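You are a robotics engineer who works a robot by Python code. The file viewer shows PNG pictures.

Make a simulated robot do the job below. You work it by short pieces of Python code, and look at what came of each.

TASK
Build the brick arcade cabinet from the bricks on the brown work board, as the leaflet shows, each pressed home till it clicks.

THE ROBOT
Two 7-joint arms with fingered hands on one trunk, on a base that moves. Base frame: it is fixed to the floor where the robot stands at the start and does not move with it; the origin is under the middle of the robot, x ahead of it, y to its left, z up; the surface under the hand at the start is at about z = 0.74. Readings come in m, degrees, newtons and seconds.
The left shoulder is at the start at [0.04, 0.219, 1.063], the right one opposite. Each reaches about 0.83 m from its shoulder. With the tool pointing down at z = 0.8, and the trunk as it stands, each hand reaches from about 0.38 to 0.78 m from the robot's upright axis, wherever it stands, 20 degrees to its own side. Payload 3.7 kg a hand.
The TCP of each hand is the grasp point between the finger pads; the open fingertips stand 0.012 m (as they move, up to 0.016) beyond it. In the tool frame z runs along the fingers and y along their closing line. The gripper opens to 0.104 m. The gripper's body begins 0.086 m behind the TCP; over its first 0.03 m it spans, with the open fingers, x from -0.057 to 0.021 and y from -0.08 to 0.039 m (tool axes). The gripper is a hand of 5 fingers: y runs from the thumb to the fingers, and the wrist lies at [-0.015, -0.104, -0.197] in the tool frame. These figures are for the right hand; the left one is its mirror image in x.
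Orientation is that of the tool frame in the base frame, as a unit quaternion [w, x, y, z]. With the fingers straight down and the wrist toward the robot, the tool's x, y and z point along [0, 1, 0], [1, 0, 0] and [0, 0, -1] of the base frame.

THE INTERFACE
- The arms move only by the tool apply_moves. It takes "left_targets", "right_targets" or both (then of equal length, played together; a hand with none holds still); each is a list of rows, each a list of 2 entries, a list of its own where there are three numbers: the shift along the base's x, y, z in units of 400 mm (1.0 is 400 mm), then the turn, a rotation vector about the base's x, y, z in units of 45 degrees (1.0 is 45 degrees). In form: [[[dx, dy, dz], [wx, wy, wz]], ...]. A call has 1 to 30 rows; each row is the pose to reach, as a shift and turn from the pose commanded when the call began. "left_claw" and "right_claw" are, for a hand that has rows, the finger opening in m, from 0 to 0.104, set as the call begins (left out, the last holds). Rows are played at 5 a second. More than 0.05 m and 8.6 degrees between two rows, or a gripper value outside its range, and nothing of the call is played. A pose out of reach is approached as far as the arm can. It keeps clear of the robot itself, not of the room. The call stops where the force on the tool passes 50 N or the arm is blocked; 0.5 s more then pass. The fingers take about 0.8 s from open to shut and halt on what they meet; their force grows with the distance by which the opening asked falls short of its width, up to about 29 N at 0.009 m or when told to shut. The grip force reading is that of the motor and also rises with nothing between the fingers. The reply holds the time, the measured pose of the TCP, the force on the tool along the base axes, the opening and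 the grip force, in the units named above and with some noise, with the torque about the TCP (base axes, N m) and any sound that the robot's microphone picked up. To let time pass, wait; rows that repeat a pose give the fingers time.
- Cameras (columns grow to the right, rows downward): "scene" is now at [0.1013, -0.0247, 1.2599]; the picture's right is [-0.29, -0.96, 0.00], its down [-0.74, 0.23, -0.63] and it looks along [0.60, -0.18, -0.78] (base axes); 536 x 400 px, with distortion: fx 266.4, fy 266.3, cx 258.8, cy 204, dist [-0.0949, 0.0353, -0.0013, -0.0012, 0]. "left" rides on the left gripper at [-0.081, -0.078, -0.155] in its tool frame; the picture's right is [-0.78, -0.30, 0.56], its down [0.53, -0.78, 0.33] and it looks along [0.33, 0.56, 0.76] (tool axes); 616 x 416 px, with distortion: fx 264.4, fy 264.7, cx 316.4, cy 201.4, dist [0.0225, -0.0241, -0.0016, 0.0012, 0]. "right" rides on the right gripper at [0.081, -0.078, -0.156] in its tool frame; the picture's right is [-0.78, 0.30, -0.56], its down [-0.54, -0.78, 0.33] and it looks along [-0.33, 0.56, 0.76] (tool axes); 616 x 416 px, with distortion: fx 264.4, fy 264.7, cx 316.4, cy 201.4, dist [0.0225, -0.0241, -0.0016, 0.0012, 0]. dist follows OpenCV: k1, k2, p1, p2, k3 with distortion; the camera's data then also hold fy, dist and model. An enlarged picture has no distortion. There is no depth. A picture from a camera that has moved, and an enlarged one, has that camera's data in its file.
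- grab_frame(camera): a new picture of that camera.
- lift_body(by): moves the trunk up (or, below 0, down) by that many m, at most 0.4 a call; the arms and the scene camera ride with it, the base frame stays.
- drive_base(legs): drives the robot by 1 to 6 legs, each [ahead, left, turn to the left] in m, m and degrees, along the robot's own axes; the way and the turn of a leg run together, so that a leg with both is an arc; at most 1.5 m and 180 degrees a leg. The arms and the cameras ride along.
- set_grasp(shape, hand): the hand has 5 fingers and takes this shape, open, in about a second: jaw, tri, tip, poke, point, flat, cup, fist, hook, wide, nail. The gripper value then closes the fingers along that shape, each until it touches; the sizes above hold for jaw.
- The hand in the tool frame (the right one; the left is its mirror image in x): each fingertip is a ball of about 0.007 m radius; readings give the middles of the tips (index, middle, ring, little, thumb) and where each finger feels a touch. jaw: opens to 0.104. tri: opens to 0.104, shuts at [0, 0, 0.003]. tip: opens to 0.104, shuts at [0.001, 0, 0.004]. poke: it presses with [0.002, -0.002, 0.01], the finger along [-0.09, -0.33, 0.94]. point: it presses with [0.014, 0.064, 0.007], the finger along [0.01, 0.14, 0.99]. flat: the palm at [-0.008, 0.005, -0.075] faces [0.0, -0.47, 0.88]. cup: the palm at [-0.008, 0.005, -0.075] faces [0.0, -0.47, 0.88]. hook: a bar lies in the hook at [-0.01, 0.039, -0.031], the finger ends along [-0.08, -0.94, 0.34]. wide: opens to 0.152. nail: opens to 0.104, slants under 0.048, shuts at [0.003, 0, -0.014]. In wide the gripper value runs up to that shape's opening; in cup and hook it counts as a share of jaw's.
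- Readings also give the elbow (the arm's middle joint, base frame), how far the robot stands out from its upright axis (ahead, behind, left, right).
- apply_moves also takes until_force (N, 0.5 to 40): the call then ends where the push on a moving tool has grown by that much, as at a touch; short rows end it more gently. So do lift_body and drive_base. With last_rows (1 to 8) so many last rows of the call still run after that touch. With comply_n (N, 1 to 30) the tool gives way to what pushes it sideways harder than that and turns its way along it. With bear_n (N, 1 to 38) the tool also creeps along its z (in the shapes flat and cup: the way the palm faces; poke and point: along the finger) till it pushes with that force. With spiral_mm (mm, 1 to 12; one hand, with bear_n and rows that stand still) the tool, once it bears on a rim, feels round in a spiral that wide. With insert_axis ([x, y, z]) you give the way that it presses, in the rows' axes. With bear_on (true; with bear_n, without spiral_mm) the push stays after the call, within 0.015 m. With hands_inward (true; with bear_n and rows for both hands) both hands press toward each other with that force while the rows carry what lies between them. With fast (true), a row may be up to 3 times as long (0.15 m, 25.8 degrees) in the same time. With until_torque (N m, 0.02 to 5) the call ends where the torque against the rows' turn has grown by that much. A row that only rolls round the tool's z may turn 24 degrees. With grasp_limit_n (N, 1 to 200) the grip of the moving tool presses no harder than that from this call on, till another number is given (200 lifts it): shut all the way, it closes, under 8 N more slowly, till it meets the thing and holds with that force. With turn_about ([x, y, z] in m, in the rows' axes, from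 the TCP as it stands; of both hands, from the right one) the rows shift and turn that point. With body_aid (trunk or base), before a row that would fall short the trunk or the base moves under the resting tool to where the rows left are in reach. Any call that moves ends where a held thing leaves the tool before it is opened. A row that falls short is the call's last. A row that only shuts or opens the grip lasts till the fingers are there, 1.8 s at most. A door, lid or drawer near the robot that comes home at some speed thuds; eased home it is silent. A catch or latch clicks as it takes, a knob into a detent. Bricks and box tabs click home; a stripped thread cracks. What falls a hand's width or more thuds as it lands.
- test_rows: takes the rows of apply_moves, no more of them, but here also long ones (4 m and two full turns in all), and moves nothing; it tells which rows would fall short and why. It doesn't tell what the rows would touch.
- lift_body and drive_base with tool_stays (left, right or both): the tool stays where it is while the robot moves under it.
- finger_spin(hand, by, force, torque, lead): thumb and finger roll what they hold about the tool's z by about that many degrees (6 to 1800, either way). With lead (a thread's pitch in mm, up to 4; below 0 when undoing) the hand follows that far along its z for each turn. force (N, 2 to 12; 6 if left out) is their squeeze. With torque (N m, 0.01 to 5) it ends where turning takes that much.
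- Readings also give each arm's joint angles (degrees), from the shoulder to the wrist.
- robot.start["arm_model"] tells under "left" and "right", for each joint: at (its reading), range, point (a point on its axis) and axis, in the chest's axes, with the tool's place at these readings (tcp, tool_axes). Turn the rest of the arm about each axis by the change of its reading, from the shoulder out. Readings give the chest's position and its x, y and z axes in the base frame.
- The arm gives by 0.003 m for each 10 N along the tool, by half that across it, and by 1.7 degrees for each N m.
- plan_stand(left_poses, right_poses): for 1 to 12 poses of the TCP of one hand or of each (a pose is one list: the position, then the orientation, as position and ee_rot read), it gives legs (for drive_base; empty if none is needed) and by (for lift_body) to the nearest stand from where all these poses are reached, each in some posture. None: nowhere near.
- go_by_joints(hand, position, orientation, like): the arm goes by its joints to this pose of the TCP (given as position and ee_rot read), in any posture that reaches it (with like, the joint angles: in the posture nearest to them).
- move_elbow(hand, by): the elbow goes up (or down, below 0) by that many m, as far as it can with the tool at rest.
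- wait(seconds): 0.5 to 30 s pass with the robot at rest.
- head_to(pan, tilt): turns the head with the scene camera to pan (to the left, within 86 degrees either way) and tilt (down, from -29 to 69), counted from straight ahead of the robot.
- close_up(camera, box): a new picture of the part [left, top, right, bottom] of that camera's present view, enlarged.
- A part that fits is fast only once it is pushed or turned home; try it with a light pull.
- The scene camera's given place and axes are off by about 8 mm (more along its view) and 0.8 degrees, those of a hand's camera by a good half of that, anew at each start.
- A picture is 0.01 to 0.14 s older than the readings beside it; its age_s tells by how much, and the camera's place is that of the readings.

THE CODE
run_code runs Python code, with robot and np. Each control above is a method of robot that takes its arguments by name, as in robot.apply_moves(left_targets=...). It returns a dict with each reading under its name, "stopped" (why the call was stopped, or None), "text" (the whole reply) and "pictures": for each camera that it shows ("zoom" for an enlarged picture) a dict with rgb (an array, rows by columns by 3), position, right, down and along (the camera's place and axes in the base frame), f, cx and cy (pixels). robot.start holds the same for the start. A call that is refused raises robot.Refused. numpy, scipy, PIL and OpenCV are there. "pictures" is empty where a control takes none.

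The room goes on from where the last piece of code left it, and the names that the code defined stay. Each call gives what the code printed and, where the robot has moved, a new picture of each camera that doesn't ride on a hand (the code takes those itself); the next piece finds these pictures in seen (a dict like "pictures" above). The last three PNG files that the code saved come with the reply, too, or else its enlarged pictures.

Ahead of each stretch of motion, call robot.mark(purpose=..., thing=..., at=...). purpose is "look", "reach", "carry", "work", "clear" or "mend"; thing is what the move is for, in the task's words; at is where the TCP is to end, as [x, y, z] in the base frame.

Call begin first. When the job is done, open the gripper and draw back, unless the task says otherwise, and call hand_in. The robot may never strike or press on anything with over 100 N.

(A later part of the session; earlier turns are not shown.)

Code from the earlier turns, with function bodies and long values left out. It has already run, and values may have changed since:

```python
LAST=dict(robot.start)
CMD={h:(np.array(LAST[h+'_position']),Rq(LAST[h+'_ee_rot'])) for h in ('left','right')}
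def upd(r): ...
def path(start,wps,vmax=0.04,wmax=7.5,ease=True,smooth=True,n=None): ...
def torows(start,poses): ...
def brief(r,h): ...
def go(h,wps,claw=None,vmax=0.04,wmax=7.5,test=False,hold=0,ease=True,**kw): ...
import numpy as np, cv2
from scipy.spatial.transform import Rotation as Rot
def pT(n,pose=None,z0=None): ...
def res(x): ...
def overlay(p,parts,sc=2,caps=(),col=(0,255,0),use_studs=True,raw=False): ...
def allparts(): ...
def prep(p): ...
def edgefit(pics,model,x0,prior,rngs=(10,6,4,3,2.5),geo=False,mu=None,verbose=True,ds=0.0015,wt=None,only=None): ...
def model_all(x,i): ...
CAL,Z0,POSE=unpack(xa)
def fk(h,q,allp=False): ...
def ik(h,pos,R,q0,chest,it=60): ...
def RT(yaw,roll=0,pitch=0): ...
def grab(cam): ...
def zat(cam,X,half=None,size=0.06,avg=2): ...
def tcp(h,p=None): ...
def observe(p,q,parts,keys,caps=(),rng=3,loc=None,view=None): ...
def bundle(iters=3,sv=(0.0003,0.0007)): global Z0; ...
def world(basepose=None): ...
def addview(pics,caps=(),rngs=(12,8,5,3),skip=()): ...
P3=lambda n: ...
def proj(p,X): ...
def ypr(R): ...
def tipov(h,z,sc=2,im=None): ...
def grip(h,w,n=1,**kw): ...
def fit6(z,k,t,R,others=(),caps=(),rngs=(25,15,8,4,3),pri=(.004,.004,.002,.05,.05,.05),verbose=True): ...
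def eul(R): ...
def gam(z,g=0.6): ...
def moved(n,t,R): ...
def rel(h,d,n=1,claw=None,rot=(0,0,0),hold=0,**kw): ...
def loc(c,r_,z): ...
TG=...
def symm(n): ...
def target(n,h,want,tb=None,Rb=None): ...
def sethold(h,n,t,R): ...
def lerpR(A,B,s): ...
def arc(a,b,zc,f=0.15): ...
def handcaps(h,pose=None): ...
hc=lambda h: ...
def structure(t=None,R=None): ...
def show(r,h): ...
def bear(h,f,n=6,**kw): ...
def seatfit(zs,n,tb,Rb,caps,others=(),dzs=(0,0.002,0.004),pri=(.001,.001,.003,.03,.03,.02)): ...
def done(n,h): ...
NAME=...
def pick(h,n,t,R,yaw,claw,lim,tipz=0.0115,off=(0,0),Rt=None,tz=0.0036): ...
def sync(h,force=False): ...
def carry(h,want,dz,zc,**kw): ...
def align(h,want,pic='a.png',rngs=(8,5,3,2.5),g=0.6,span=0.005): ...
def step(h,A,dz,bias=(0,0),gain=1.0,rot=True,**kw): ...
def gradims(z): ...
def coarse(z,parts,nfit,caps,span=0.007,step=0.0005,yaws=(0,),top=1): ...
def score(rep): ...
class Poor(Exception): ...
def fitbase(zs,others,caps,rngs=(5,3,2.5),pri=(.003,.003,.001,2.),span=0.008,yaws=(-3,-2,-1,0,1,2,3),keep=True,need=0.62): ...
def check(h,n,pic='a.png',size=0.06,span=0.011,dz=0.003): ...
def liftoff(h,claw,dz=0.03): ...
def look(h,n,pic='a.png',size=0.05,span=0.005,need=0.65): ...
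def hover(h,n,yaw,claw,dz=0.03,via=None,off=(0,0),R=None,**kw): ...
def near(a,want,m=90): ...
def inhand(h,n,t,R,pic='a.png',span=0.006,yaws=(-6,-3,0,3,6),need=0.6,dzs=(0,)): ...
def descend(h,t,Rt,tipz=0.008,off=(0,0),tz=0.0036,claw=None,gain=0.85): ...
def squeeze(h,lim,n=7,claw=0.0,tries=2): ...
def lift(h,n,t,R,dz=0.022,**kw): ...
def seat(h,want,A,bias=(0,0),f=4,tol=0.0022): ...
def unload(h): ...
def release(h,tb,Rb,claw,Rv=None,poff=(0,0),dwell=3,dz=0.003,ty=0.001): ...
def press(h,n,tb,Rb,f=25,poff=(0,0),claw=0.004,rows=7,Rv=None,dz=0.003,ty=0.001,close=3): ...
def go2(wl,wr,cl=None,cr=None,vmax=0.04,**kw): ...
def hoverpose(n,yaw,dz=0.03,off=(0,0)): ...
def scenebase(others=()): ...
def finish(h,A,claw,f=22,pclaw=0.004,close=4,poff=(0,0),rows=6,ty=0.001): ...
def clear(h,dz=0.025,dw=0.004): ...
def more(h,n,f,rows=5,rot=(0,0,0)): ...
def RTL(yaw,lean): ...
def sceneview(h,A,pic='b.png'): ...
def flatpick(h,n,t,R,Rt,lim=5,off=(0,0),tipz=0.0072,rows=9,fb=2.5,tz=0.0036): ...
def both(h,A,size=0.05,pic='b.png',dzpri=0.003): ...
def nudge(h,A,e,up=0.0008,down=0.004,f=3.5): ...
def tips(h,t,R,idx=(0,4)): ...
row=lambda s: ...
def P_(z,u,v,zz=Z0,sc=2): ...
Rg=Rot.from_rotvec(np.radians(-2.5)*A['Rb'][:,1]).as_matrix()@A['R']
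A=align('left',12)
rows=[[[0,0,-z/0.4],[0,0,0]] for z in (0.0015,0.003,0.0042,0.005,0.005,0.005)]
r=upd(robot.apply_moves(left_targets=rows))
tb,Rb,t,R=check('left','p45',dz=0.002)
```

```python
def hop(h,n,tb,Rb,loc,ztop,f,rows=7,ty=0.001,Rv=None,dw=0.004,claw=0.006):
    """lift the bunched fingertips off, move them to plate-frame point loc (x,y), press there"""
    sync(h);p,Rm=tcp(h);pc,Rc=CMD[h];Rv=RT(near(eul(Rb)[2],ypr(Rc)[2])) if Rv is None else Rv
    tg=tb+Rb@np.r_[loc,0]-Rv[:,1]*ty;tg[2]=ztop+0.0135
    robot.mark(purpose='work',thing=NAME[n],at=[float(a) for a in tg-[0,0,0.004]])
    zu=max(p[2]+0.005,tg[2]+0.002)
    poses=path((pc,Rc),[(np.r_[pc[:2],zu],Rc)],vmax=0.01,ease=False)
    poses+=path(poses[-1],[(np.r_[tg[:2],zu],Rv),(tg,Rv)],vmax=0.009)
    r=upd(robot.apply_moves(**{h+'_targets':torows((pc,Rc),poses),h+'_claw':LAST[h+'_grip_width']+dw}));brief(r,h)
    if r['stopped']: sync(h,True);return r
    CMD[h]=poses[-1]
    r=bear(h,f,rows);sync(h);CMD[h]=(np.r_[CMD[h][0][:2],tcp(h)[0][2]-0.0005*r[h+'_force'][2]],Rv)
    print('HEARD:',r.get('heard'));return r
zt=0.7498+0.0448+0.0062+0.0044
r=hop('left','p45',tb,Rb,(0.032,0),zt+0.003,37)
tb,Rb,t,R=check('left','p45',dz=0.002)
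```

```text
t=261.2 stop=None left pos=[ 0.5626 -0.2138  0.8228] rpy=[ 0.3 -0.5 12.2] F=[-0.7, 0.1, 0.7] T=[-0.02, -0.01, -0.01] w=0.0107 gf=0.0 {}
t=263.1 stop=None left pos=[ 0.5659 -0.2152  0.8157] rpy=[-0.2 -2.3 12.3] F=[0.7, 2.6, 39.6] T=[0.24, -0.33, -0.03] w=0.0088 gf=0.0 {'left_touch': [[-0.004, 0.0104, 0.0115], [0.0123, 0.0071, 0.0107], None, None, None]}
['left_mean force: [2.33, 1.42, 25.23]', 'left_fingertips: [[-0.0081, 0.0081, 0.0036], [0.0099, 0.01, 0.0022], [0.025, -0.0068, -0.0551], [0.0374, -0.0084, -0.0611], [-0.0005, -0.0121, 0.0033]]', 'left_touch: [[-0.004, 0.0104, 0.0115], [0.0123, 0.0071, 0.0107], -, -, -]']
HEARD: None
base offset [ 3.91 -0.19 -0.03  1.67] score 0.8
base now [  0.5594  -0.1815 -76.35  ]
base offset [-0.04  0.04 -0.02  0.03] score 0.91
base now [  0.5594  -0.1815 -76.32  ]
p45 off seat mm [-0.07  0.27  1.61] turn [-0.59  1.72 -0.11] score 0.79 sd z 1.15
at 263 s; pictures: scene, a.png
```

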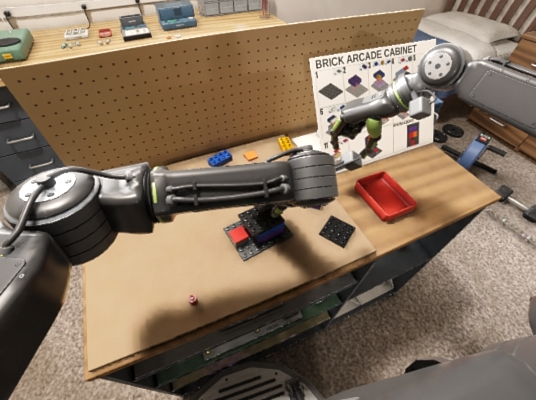

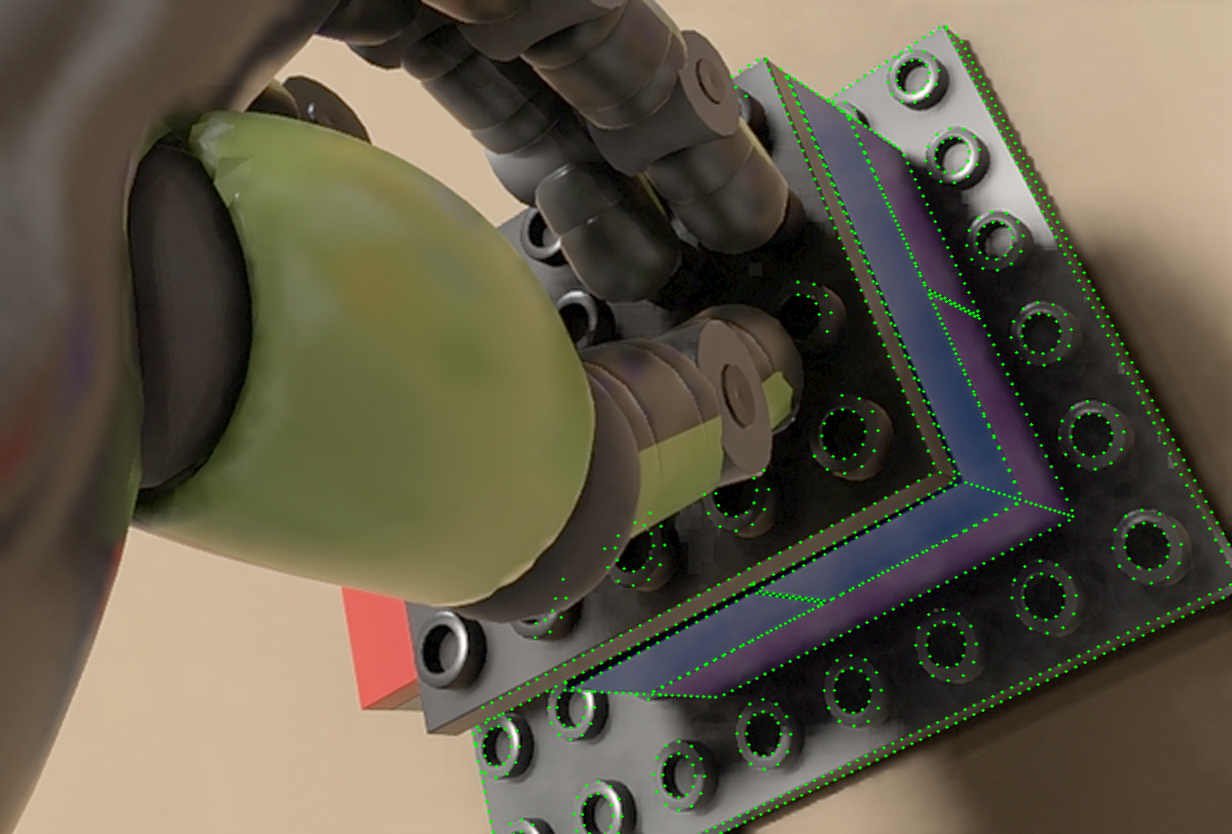

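```python
r=hop('left','p45',tb,Rb,(0.001,-0.0145),zt+0.003,37)
tb,Rb,t,R=check('left','p45',dz=0.001)
```

```text
t=265.2 stop=None left pos=[ 0.5463 -0.1863  0.8213] rpy=[ 0.  -0.6 13.4] F=[-0.1, -0.3, 0.0] T=[-0.02, 0.02, -0.02] w=0.0133 gf=0.0 {}
t=267.1 stop=None left pos=[ 0.5475 -0.1869  0.812 ] rpy=[-0.5 -1.1 14. ] F=[-2.3, 4.0, 35.8] T=[-0.01, 0.07, 0.03] w=0.0149 gf=4.9 {'left_touch': [[-0.0065, 0.0106, 0.008], [0.0098, 0.0148, 0.0081], None, None, [-0.0029, -0.0157, 0.0106]]}
['left_mean force: [-1.15, 2.22, 23.44]', 'left_fingertips: [[-0.0079, 0.0112, 0.003], [0.0092, 0.0122, 0.0014], [0.0258, -0.0073, -0.0612], [0.0367, -0.0073, -0.0669], [0.0005, -0.0145, 0.0017]]', 'left_touch: [[-0.0065, 0.0106, 0.008], [0.0098, 0.0148, 0.0081], -, -, [-0.0029, -0.0157, 0.0106]]']
HEARD: None
base offset [-0.14  0.07 -1.06  0.16] score 0.83
base now [  0.5593  -0.1814 -76.16  ]
base offset [ 0.04  0.   -1.18 -0.01] score 0.87
base now [  0.5593  -0.1814 -76.17  ]
p45 off seat mm [-0.1   0.12  0.57] turn [ 0.74 -0.91  0.06] score 0.83 sd z 0.65
at 267 s; pictures: scene, a.png
```

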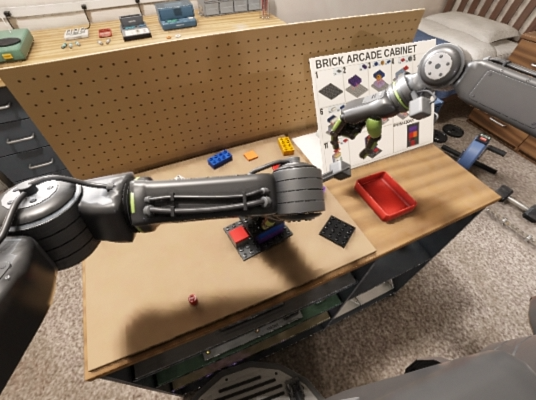

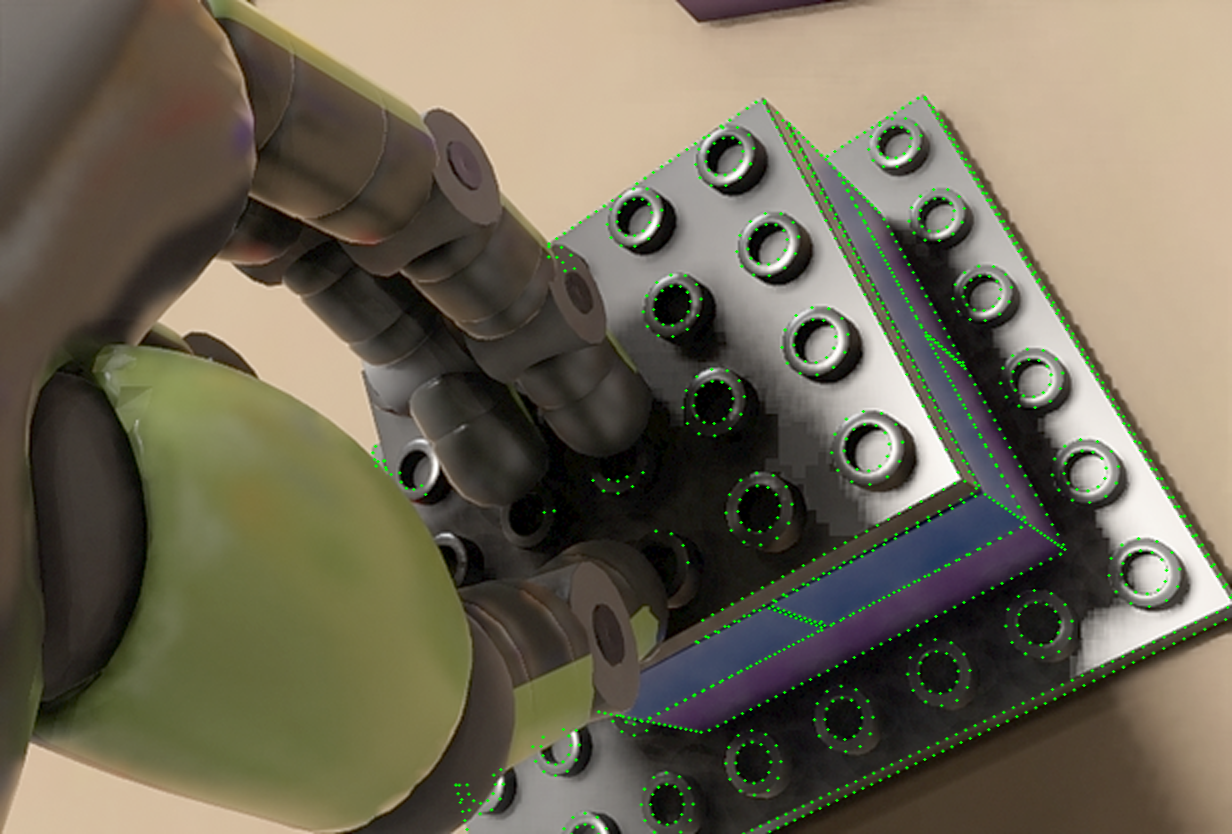

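```python
r=hop('left','p45',tb,Rb,(0.021,0.001),zt+0.001,38,rows=8,dw=-0.005)
tb,Rb,t,R=check('left','p45',dz=0.0)
```

```text
t=268.5 stop=stopped in row 5 (left hand): the held thing left the tool; the commanded pose is now the measured one left pos=[ 0.5475 -0.1875  0.8205] rpy=[-0.1 -0.5 13.8] F=[0.2, -0.1, 0.2] T=[0.0, 0.0, 0.0] w=0.0076 gf=8.8 {}
base offset [ 1.43 -0.47 -0.06  0.33] score 0.77
base now [  0.5607  -0.1819 -75.84  ]
base offset [ 0.02  0.02 -0.19  0.  ] score 0.88
base now [  0.5607  -0.1818 -75.84  ]
p45 off seat mm [-0.07  0.05  0.78] turn [ 0.68 -0.89  0.1 ] score 0.78 sd z 0.55
at 268 s; pictures: scene, a.png
```

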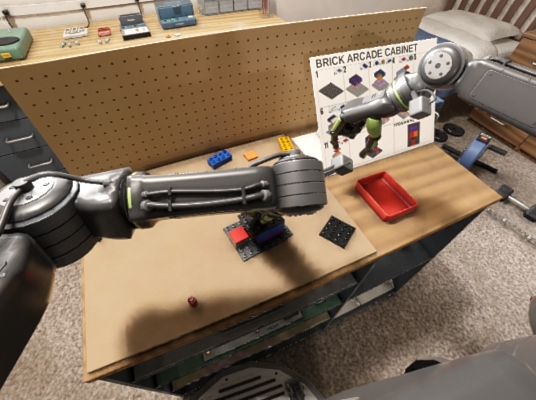

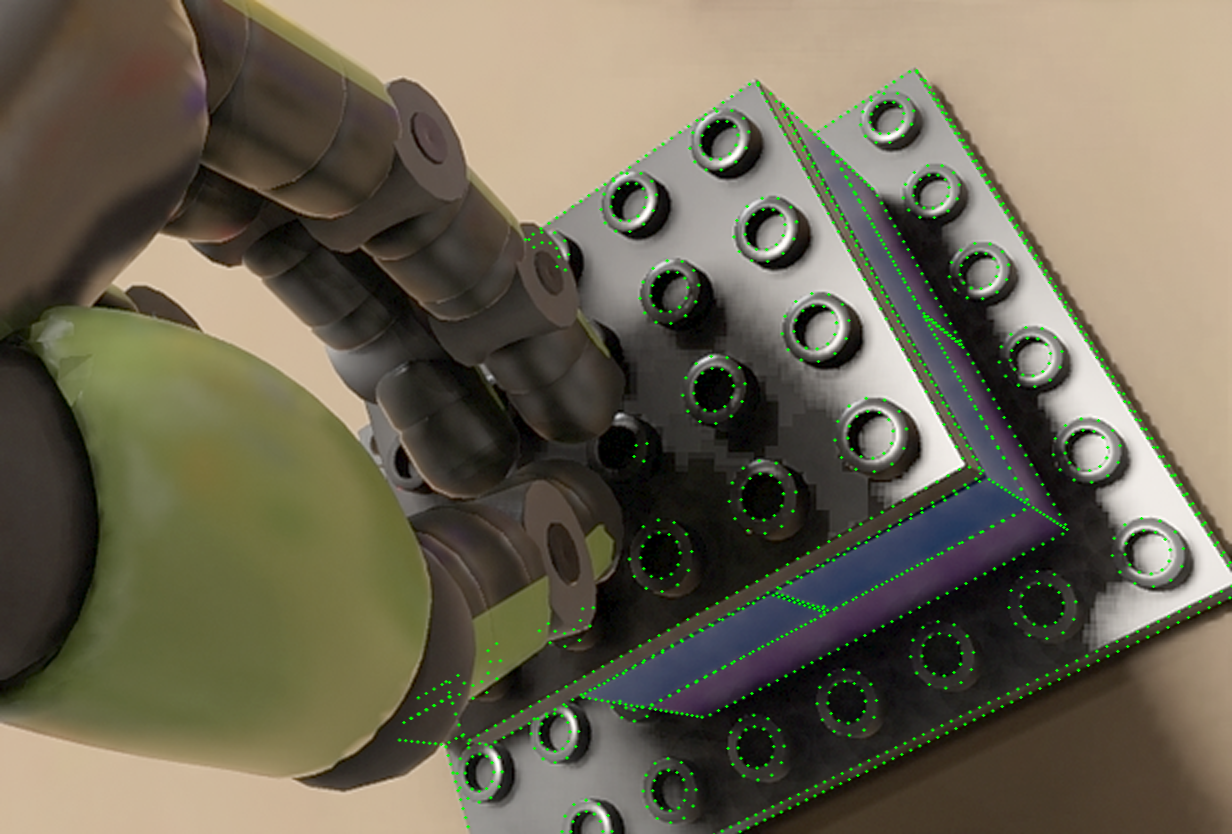

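```python
def hop2(h,n,tb,Rb,loc,ztop,f,rows=7,ty=0.001,claw=0.007):
    sync(h,True);p,Rm=tcp(h);Rv=RT(near(eul(Rb)[2],ypr(Rm)[2]))
    tg=tb+Rb@np.r_[loc,0]-Rv[:,1]*ty;tg[2]=ztop+0.0135
    robot.mark(purpose='work',thing=NAME[n],at=[float(a) for a in tg-[0,0,0.004]])
    r=go(h,[(np.r_[tg[:2],max(p[2],tg[2]+0.002)],Rv),(tg,Rv)],vmax=0.009,claw=claw);assert r['stopped'] is None
    r=bear(h,f,rows);sync(h);CMD[h]=(np.r_[CMD[h][0][:2],tcp(h)[0][2]-0.0005*r[h+'_force'][2]],Rv)
    print('HEARD:',r.get('heard'));return r
r=hop2('left','p45',tb,Rb,(0.021,0.001),zt+0.001,38,rows=8)
tb,Rb,t,R=check('left','p45',dz=0.0)
```

```text
t=269.8 stop=None left pos=[ 0.5663 -0.2043  0.8198] rpy=[-0.2  0.  14.1] F=[-0.7, -0.1, 0.6] T=[-0.01, 0.02, 0.04] w=0.0072 gf=0.0 {}
t=271.9 stop=None left pos=[ 0.5641 -0.2061  0.8112] rpy=[-0.8 -0.5 14.2] F=[-4.9, 1.2, 34.5] T=[-0.06, 0.13, 0.11] w=0.009 gf=8.4 {'left_touch': [[-0.009, 0.0114, 0.0101], [0.0134, 0.0062, 0.0072], None, None, [0.0009, -0.0097, 0.009]]}
['left_mean force: [-1.08, 1.36, 26.91]', 'left_fingertips: [[-0.0075, 0.0108, 0.0041], [0.0085, 0.0064, 0.0013], [0.0237, -0.0068, -0.0614], [0.0361, -0.0076, -0.0669], [0.0011, -0.0091, 0.0021]]', 'left_touch: [[-0.009, 0.0114, 0.0101], [0.0134, 0.0062, 0.0072], -, -, [0.0009, -0.0097, 0.009]]']
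HEARD: None
base offset [-0.48 -1.36 -1.12  0.03] score 0.88
base now [  0.5603  -0.1832 -75.81  ]
base offset [ 0.03  0.05 -1.19 -0.01] score 0.91
base now [  0.5603  -0.1832 -75.82  ]
p45 off seat mm [ 0.33 -0.16  0.64] turn [ 0.39 -0.26 -0.11] score 0.83 sd z 0.74
at 272 s; pictures: scene, a.png
```

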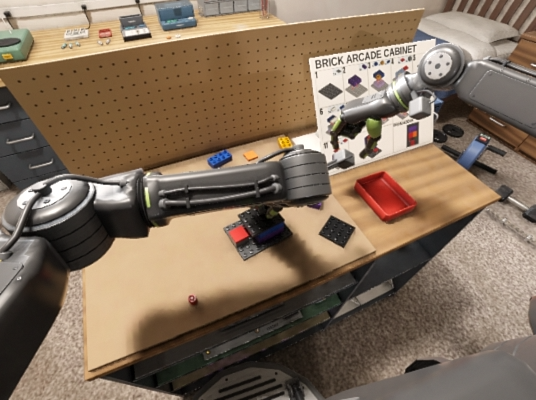

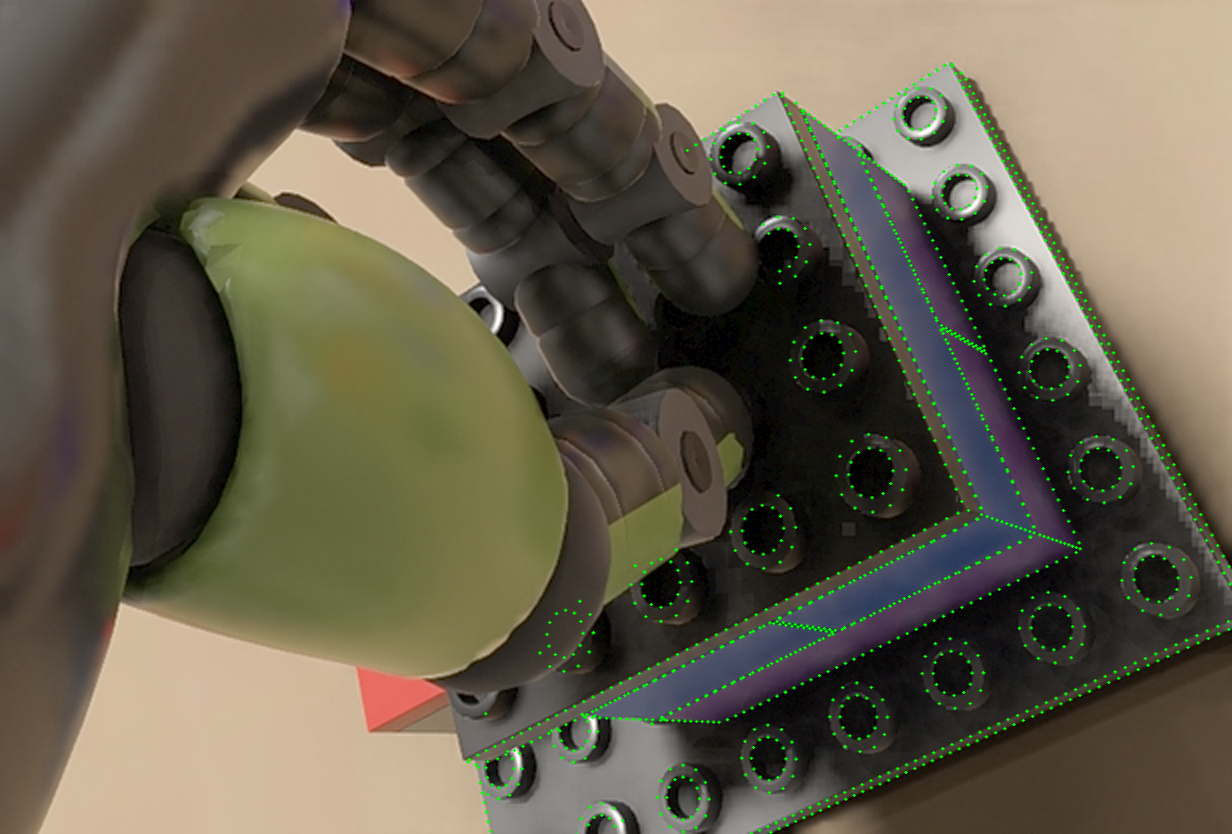

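```python
def harder(h,to=46):
    F=LAST[h+'_force'][2];dz=float(np.clip((to-F)*0.0006,0.001,0.008))
    rows=[[[0,0,-dz*s/0.4],[0,0,0]] for s in (0.4,0.75,1,1,1)]
    r=upd(robot.apply_moves(**{h+'_targets':rows}));brief(r,h);print('HEARD:',r.get('heard'))
    if r['stopped']: sync(h,True)
    else: CMD[h]=(CMD[h][0]-[0,0,dz],CMD[h][1])
    return r
r=hop('left','p45',tb,Rb,(0.029,0.011),zt+0.001,38,rows=7,dw=0.0035)
if r['stopped'] is None and r.get('heard')!='click': r=harder('left',45)
tb,Rb,t,R=check('left','p45',dz=0.0)
```

```text
t=273.7 stop=None left pos=[ 0.5775 -0.2114  0.8194] rpy=[ 0.   0.  14.1] F=[0.1, -0.2, 0.9] T=[0.0, 0.02, -0.02] w=0.0118 gf=0.0 {}
t=275.6 stop=None left pos=[ 0.5811 -0.2115  0.815 ] rpy=[-0.7 -2.  14.6] F=[2.0, 5.3, 39.6] T=[0.19, -0.46, 0.05] w=0.0126 gf=0.1 {'left_touch': [[-0.0051, 0.0119, 0.0115], [0.0117, 0.0087, 0.01], None, None, None]}
['left_mean force: [2.94, 1.91, 27.02]', 'left_fingertips: [[-0.008, 0.0111, 0.003], [0.0091, 0.0101, 0.0027], [0.0254, -0.0069, -0.0559], [0.0359, -0.0094, -0.0616], [-0.0001, -0.014, 0.0028]]', 'left_touch: [[-0.0051, 0.0119, 0.0115], [0.0117, 0.0087, 0.01], -, -, -]']
HEARD: None
t=277.1 stop=None left pos=[ 0.5805 -0.2104  0.8154] rpy=[-0.9 -2.4 14.5] F=[-0.5, 4.7, 46.0] T=[0.27, -0.53, 0.04] w=0.0145 gf=0.1 {'left_touch': [[-0.0051, 0.0125, 0.011], [0.0114, 0.0103, 0.0104], None, None, [0.0014, -0.0172, 0.0106]]}
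HEARD: None
base offset [ 0.01  0.37 -0.02 -0.15] score 0.91
base now [  0.5603  -0.1828 -75.97  ]
base offset [-0.03  0.06 -0.09  0.07] score 0.92
base now [  0.5603  -0.1827 -75.9   ]
p45 off seat mm [ 0.23 -0.16  0.57] turn [-0.29  0.29 -0.11] score 0.9 sd z 0.6
at 277 s; pictures: scene, a.png
```

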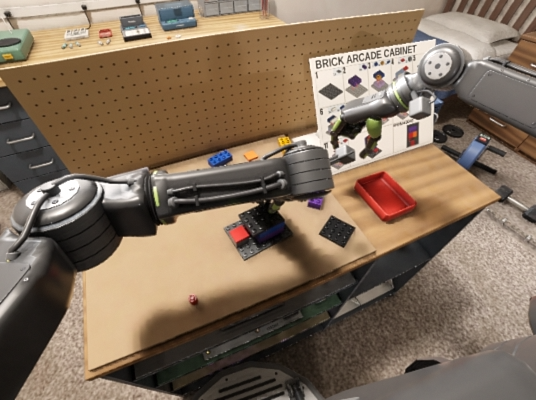

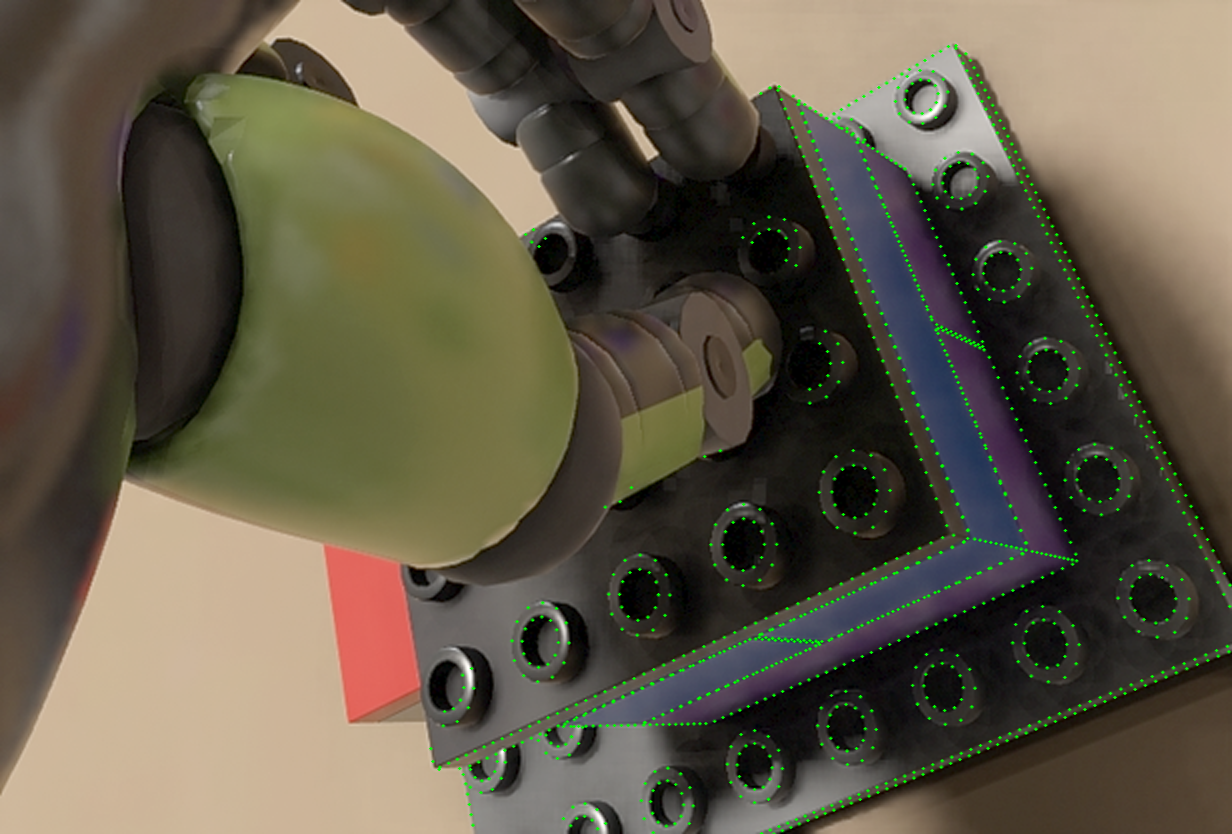

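```python
def unpress(h,up=0.006,dw=0.0035):
    sync(h);p,Rm=tcp(h);pc,Rc=CMD[h]
    r=go(h,[(np.r_[pc[:2],p[2]+up],Rc)],vmax=0.011,ease=False,claw=LAST[h+'_grip_width']+dw)
    if r['stopped']: sync(h,True)
unpress('left',0.006)
r=hop2('left','p45',tb,Rb,(0.007,-0.0055),zt+0.001,38,rows=7,claw=0.003)
if r.get('heard')!='click': r=harder('left',46)
tb,Rb,t,R=check('left','p45',dz=0.0)
```

```text
t=278.3 stop=None left pos=[ 0.5774 -0.2123  0.8192] rpy=[-0.1 -0.1 14.2] F=[-0.5, 0.4, 0.3] T=[0.01, 0.0, -0.02] w=0.0207 gf=0.0 {}
t=279.7 stop=None left pos=[ 0.5567 -0.1913  0.8211] rpy=[-0.2  0.  14.3] F=[0.5, 0.4, -0.1] T=[-0.03, -0.01, 0.02] w=0.0034 gf=0.0 {}
t=281.6 stop=None left pos=[ 0.5554 -0.1937  0.8097] rpy=[-0.7 -0.6 14.1] F=[-4.3, 1.3, 35.9] T=[-0.07, 0.07, -0.03] w=0.0052 gf=9.8 {'left_touch': [[-0.0047, 0.0064, 0.0106], [0.007, 0.0035, 0.009], None, None, [0.0005, -0.0052, 0.0084]], 'heard': 'click'}
['left_mean force: [-2.4, 0.61, 22.4]', 'left_fingertips: [[-0.008, 0.0053, 0.0029], [0.0088, 0.006, 0.0031], [0.0247, -0.0069, -0.0607], [0.0366, -0.0079, -0.0669], [0.0014, -0.0061, 0.0012]]', 'left_touch: [[-0.0047, 0.0064, 0.0106], [0.007, 0.0035, 0.009], -, -, [0.0005, -0.0052, 0.0084]]', 'heard: click']
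HEARD: click
base offset [ 0.1  -0.58 -0.42 -0.04] score 0.89
base now [  0.5604  -0.1833 -75.94  ]
base offset [ 0.    0.   -0.54 -0.  ] score 0.9
base now [  0.5604  -0.1833 -75.94  ]
p45 off seat mm [-0.06 -0.01  0.17] turn [-0.1  -0.03 -0.01] score 0.76 sd z 0.69
at 282 s; pictures: scene, a.png
```

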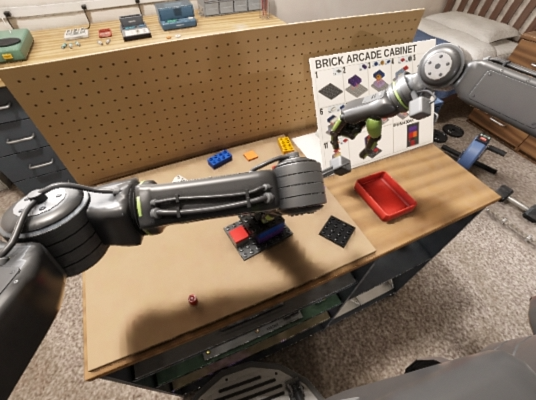

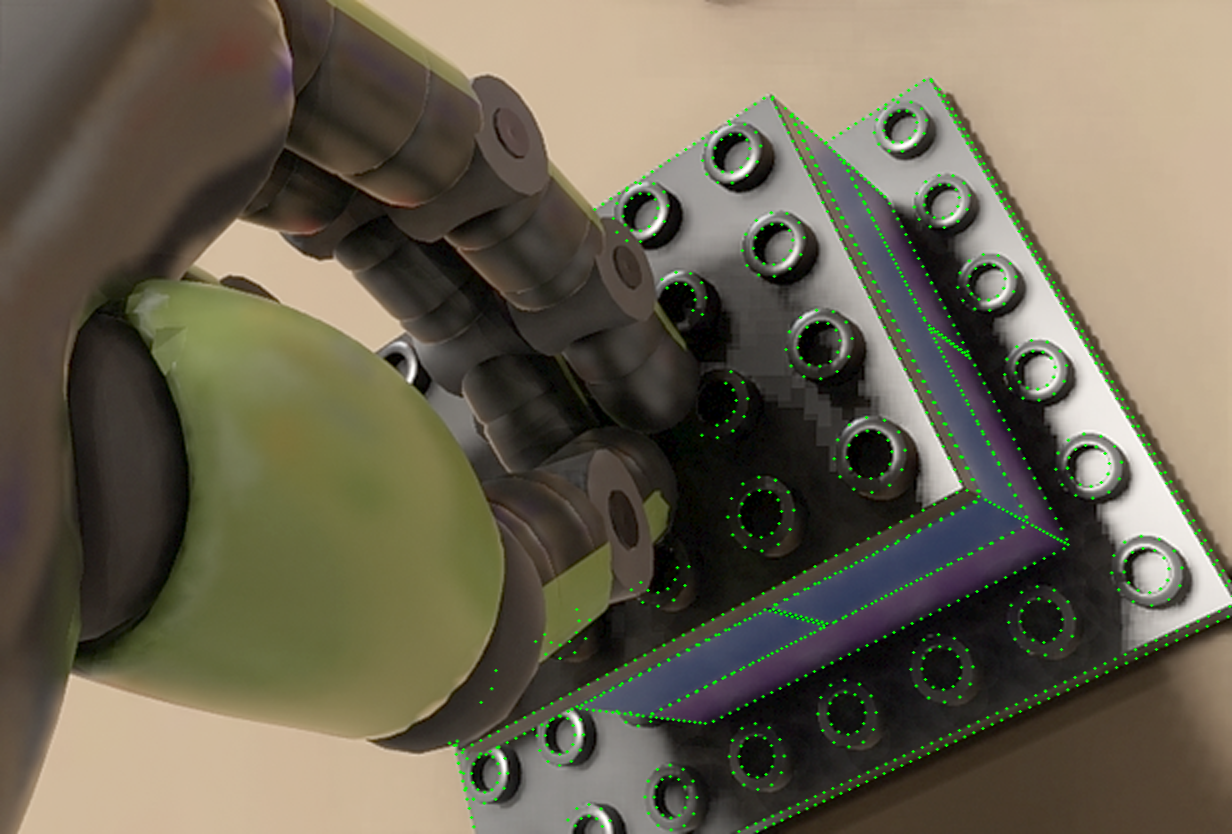

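```python
done('p45','left')
ch=np.array(LAST['chest position'])
x,y,yw=POSE['ws']
for h,q0 in (('left',LAST['left_joint angles']),):
    q,e,er,m,el=ik(h,[x,y,Z0+0.011],RT(35),q0,ch);print(h,np.round(q),round(e,4),round(er,1),round(m,1),el.round(2))
    q,e,er,m,el=ik(h,tb+Rb@TG['ws'][0]+[0,0,0.011],RT(14),q,ch);print(h,np.round(q),round(e,4),round(er,1),round(m,1),el.round(2))
x,y,yw=POSE['bB']
q,e,er,m,el=ik('right',[x,y,Z0+0.011],RT(22),LAST['right_joint angles'],ch);print(np.round(q),round(e,4),round(er,1),round(m,1),el.round(2))
q,e,er,m,el=ik('right',tb+Rb@TG['bB'][0]+[0,0,0.011],RT(104),q,ch);print(np.round(q),round(e,4),round(er,1),round(m,1),el.round(2))
clear('left',0.022)
robot.mark(purpose='reach',thing=NAME['bB'],at=[float(x),float(y),float(Z0+0.011)])
r=upd(robot.set_grasp(shape='tri',hand='right'));sync('right',True)
tgt,Rh=hoverpose('bB',yw+90,0.03);pl,Rl=CMD['left']
r=go2([(pl+[0.01,0.08,0.025],RT(16)),(np.array([0.62,0.04,0.875]),RT(24)),(np.array([0.66,0.14,0.865]),RT(30))],
      [(np.array([0.65,-0.32,0.875]),RT(38)),(np.array([0.775,-0.19,0.83]),RT(25)),(tgt,Rh)],cr=0.045)
sync('right');print(tcp('right')[0]-tgt,r['right_fingertips'])
t,R=look('right','bB')
```

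```text
left [ 80.  -1. -95.  55.  47. -83.  97.] 0.0 0.0 22.1 [0.48 0.14 1.01]
left [  93.  -11. -104.   88.   60.  -91.  116.] 0.0 0.0 12.2 [0.47 0.09 1.08]
[ 80.  16. -93.  47.  78. -43.  14.] 0.0 0.0 39.1 [ 0.47 -0.34  1.01]
[ 76.  50. -81.  94. 115. -72. -66.] 0.0 0.0 43.3 [ 0.38 -0.5   1.02]
t=282.7 stop=None left pos=[ 0.5553 -0.1906  0.8316] rpy=[ 0.2 -0.  14.1] F=[-0.2, 0.3, 0.2] T=[0.0, 0.0, -0.02] w=0.009 gf=0.0 {}
t=286.4 stop=None left pos=[0.6601 0.1415 0.8641] rpy=[-0.2  0.  30.2] F=[0.3, 0.2, -0.6] T=[0.02, 0.0, 0.02] w=0.0081 gf=0.2 {'right_touch': [None, [-0.0105, 0.0592, -0.0342], None, None, None]}
t=286.4 stop=None right pos=[ 0.818  -0.1454  0.7934] rpy=[-0.2  0.  23. ] F=[-3.6, 0.5, -1.2] T=[-0.01, -0.09, 0.03] w=0.0447 gf=0.1 {'right_touch': [None, [-0.0105, 0.0592, -0.0342], None, None, None]}
[-0.00171315  0.00520115  0.00090206] [[0.0095, 0.0292, 0.004], [-0.009, 0.0282, 0.004], [-0.025, -0.007, -0.0562], [-0.0354, -0.0089, -0.0624], [-0.0001, -0.0308, 0.0031]]
bB seen off [-0.97  0.46  0.49  0.12] score 0.96
at 286 s; pictures: scene, a.png
```

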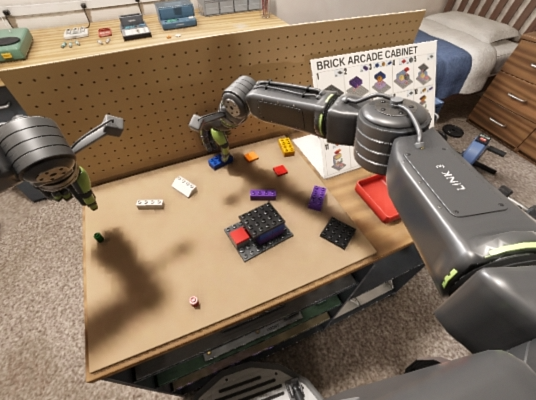

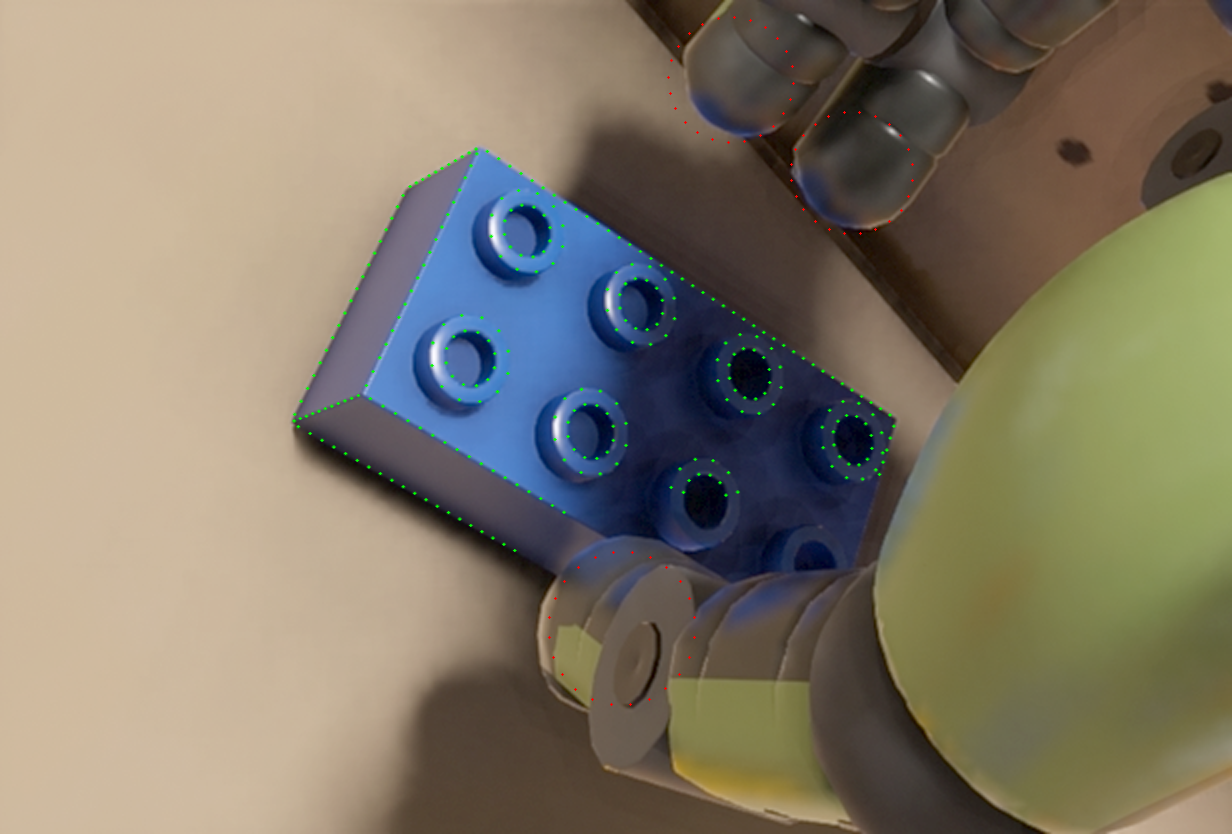

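```python
def leanback(Rt,deg): return Rot.from_rotvec(np.radians(np.cross(Rt[:,1],[0,0,1])*deg)).as_matrix()@Rt
Rt=leanback(RT(eul(R)[2]+90),3.5)
sync('right',True);pc,Rc=CMD['right']
tg=np.array([t[0],t[1],t[2]+0.008])-Rt[:,2]*0.0036+Rt[:,0]*0.002-Rt[:,1]*0.0013
r=go('right',[(np.r_[tg[:2]-Rt[:2,1]*0.001,pc[2]-0.004],Rt),(np.r_[tg[:2],pc[2]-0.015],Rt),(tg,Rt)],vmax=0.009,claw=0.041);show(r,'right');tips('right',t,R,(0,1,4))
```

```text
t=287.9 stop=None right pos=[ 0.8172 -0.1521  0.7636] rpy=[ 0.1 -3.5 22.3] F=[-0.6, 0.5, 2.7] T=[-0.04, 0.11, 0.05] w=0.0389 gf=0.0 {'right_touch': [None, None, None, None, [0.0045, -0.0327, 0.0119]]}
['right_fingertips: [[0.0081, 0.0272, 0.0034], [-0.009, 0.0282, 0.004], [-0.025, -0.007, -0.0562], [-0.0354, -0.0089, -0.0624], [0.0, -0.028, 0.0029]]', 'right_touch: [-, -, -, -, [0.0045, -0.0327, 0.0119]]']
tips in part frame [[-5.9, 26.6, 9.2], [11.2, 27.5, 8.6], [1.9, -28.6, 6.4]]
at 288 s; pictures: scene
```

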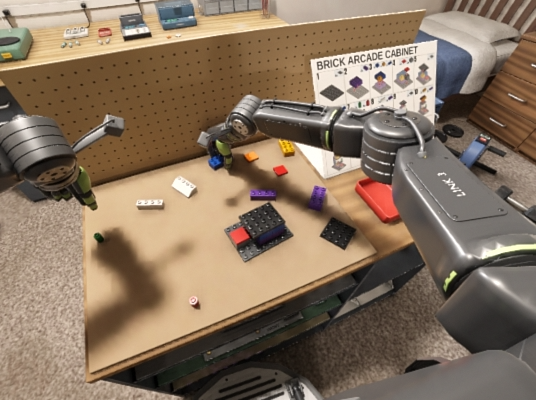

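```python
pc,Rc=CMD['right']
r=upd(robot.apply_moves(right_targets=[[[0,0,0.0012/0.4],[0,0,0]]]*7,right_claw=0.0,grasp_limit_n=9));brief(r,'right');show(r,'right');CMD['right']=(pc+[0,0,0.0012],Rc)
tips('right',t,R,(0,1,4))
assert r['right_gripper_force']>4 and r['right_grip_width']>0.025
def lift2(h,n,t,R,d,**kw):
    sync(h);p0,R0_=tcp(h);F=np.array(LAST[h+'_fingertips']);ti=R0_.T@(t-p0);Ri=R0_.T@R
    robot.mark(purpose='carry',thing=NAME[n],at=[float(a) for a in (pT('base')[0]+pT('base')[1]@TG[n][0]+[0,0,0.012])])
    pc,Rc=CMD[h];d=np.array(d,float);r=go(h,[(pc+[0,0,0.006],Rc),(pc+d,Rc)],vmax=0.007,ease=False);show(r,h)
    sync(h,r['stopped'] is not None);p,Rm=tcp(h);F=np.array(LAST[h+'_fingertips']);ti[1]=(F[0][1]+F[4][1])/2+ti[2]*0
    return inhand(h,n,p+Rm@ti,Rm@Ri,dzs=(0,0.003,-0.003),**kw)
t,R=lift2('right','bB',t,R,[-0.012,-0.002,0.024])
```

```text
t=290.4 stop=None right pos=[ 0.8152 -0.1519  0.7636] rpy=[ 0.1 -3.5 22.4] F=[-0.2, 0.1, 0.1] T=[-0.01, -0.01, -0.01] w=0.0278 gf=8.7 {'right_touch': [[0.0076, 0.0159, 0.0029], [-0.008, 0.017, 0.0022], None, None, [-0.0004, -0.0154, 0.0029]]}
['right_mean force: [0.03, -0.05, 0.38]', 'right_fingertips: [[0.0092, 0.0205, 0.0038], [-0.0084, 0.022, 0.0041], [-0.0246, -0.0047, -0.0647], [-0.0363, -0.0058, -0.0712], [0.0007, -0.0205, 0.0028]]', 'right_touch: [[0.0076, 0.0159, 0.0029], [-0.008, 0.017, 0.0022], -, -, [-0.0004, -0.0154, 0.0029]]']
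tips in part frame [[-7.7, 19.6, 8.7], [10.0, 21.0, 8.5], [0.6, -21.5, 7.3]]
t=291.5 stop=None right pos=[ 0.8051 -0.1547  0.7862] rpy=[-0.1 -3.6 22.4] F=[0.2, 0.2, 0.7] T=[0.03, -0.01, -0.02] w=0.0278 gf=9.2 {'right_touch': [[0.0075, 0.0159, 0.0028], [-0.008, 0.0163, 0.0029], None, None, [0.0004, -0.0154, 0.0033]]}
['right_fingertips: [[0.0092, 0.0205, 0.0038], [-0.0084, 0.022, 0.0041], [-0.0245, -0.0043, -0.0665], [-0.0363, -0.0058, -0.0712], [0.0007, -0.0205, 0.0028]]', 'right_touch: [[0.0075, 0.0159, 0.0028], [-0.008, 0.0163, 0.0029], -, -, [0.0004, -0.0154, 0.0033]]']
score 0.96
in hand bB [-0.3 -0.  10.7] [ -3.21   0.26 -88.48]
at 292 s; pictures: scene, a.png
```

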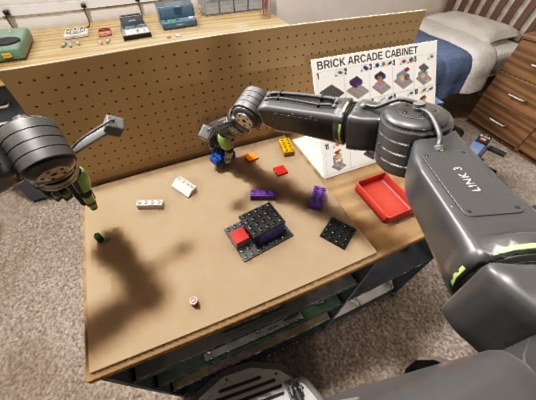

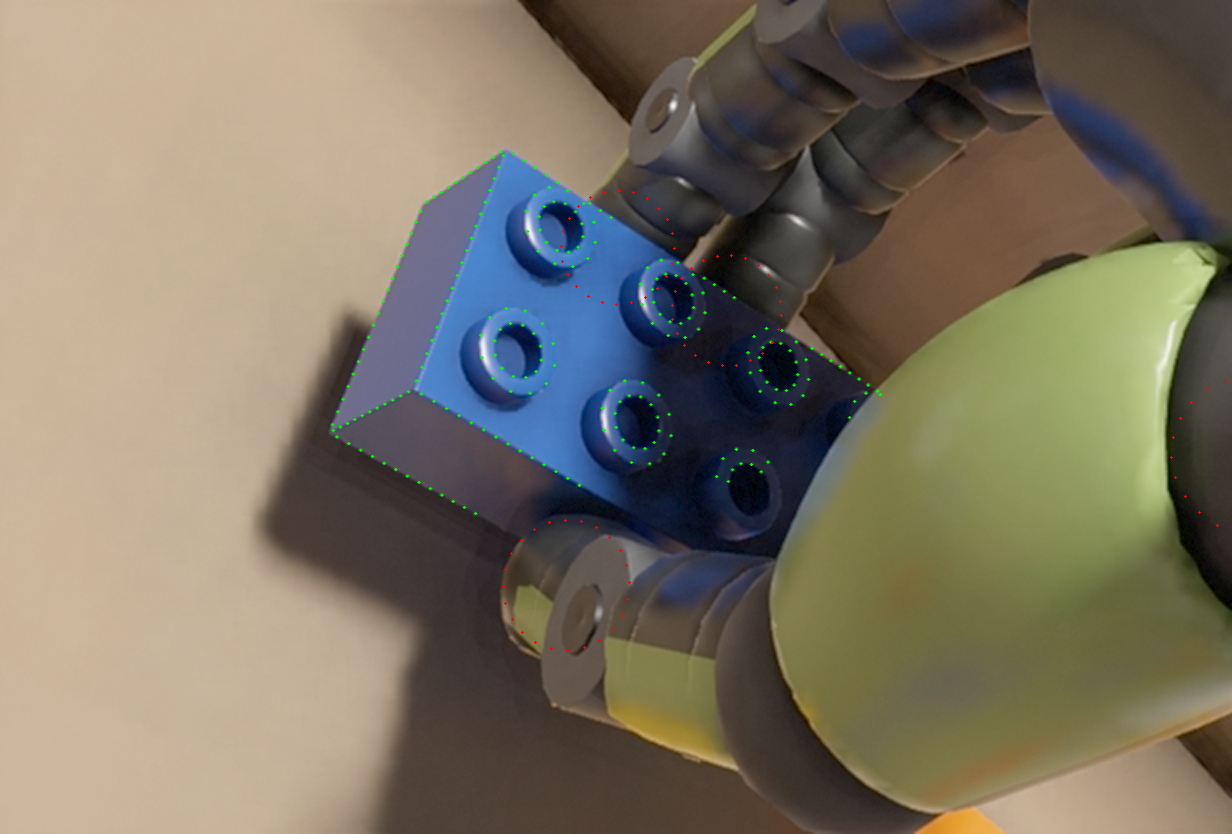

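```python
zs,st=scenebase()
carry('right',104,0.012,0.838)
print(LAST['right_joint angles'])
A=align('right',104);e=both('right',A,size=0.06)
```

```text
base offset [ 0.61  1.13  0.06 -0.02] score 0.93
base now [  0.561   -0.1822 -75.96  ]
t=294.9 stop=None right pos=[ 0.5714 -0.2187  0.8217] rpy=[ -0.   -3.5 102.1] F=[0.7, 0.0, -0.1] T=[0.01, 0.02, 0.0] w=0.0273 gf=9.5 {'right_touch': [[0.0079, 0.0164, 0.0026], [-0.0089, 0.0157, 0.0032], None, None, [-0.0003, -0.0153, 0.0024]]}
err [ 2.9 -5.3 -2.4] [[0.007, 0.0206, 0.0039], [-0.0092, 0.0212, 0.004]] [-0.0002, -0.0212, 0.0035]
[76.8, 52.5, -82.2, 94.5, 118.5, -69.6, -67.7]
fit: [(0, 246, 0.23, 0.93)]
in hand bB [-0.  -0.5 10.4] [ -2.7    0.66 -89.11]
base offset [-0.12 -1.54  0.33  0.04] score 0.86
base now [  0.5609  -0.1837 -75.92  ]
part off seat (plate axes, mm) [4.87 1.62 9.45] turn [ 0.26  0.81 -1.18] sd [0.19 0.44 0.59] [0.5  0.44 0.29]
base offset [ 0.09  1.47  0.17 -0.07] score 0.89
both: off seat [4.47 1.85 8.89] turn [-0.72  0.6  -1.12] sd [0.17 0.14 0.16] score 0.93
at 295 s; pictures: scene, a.png, b.png
```

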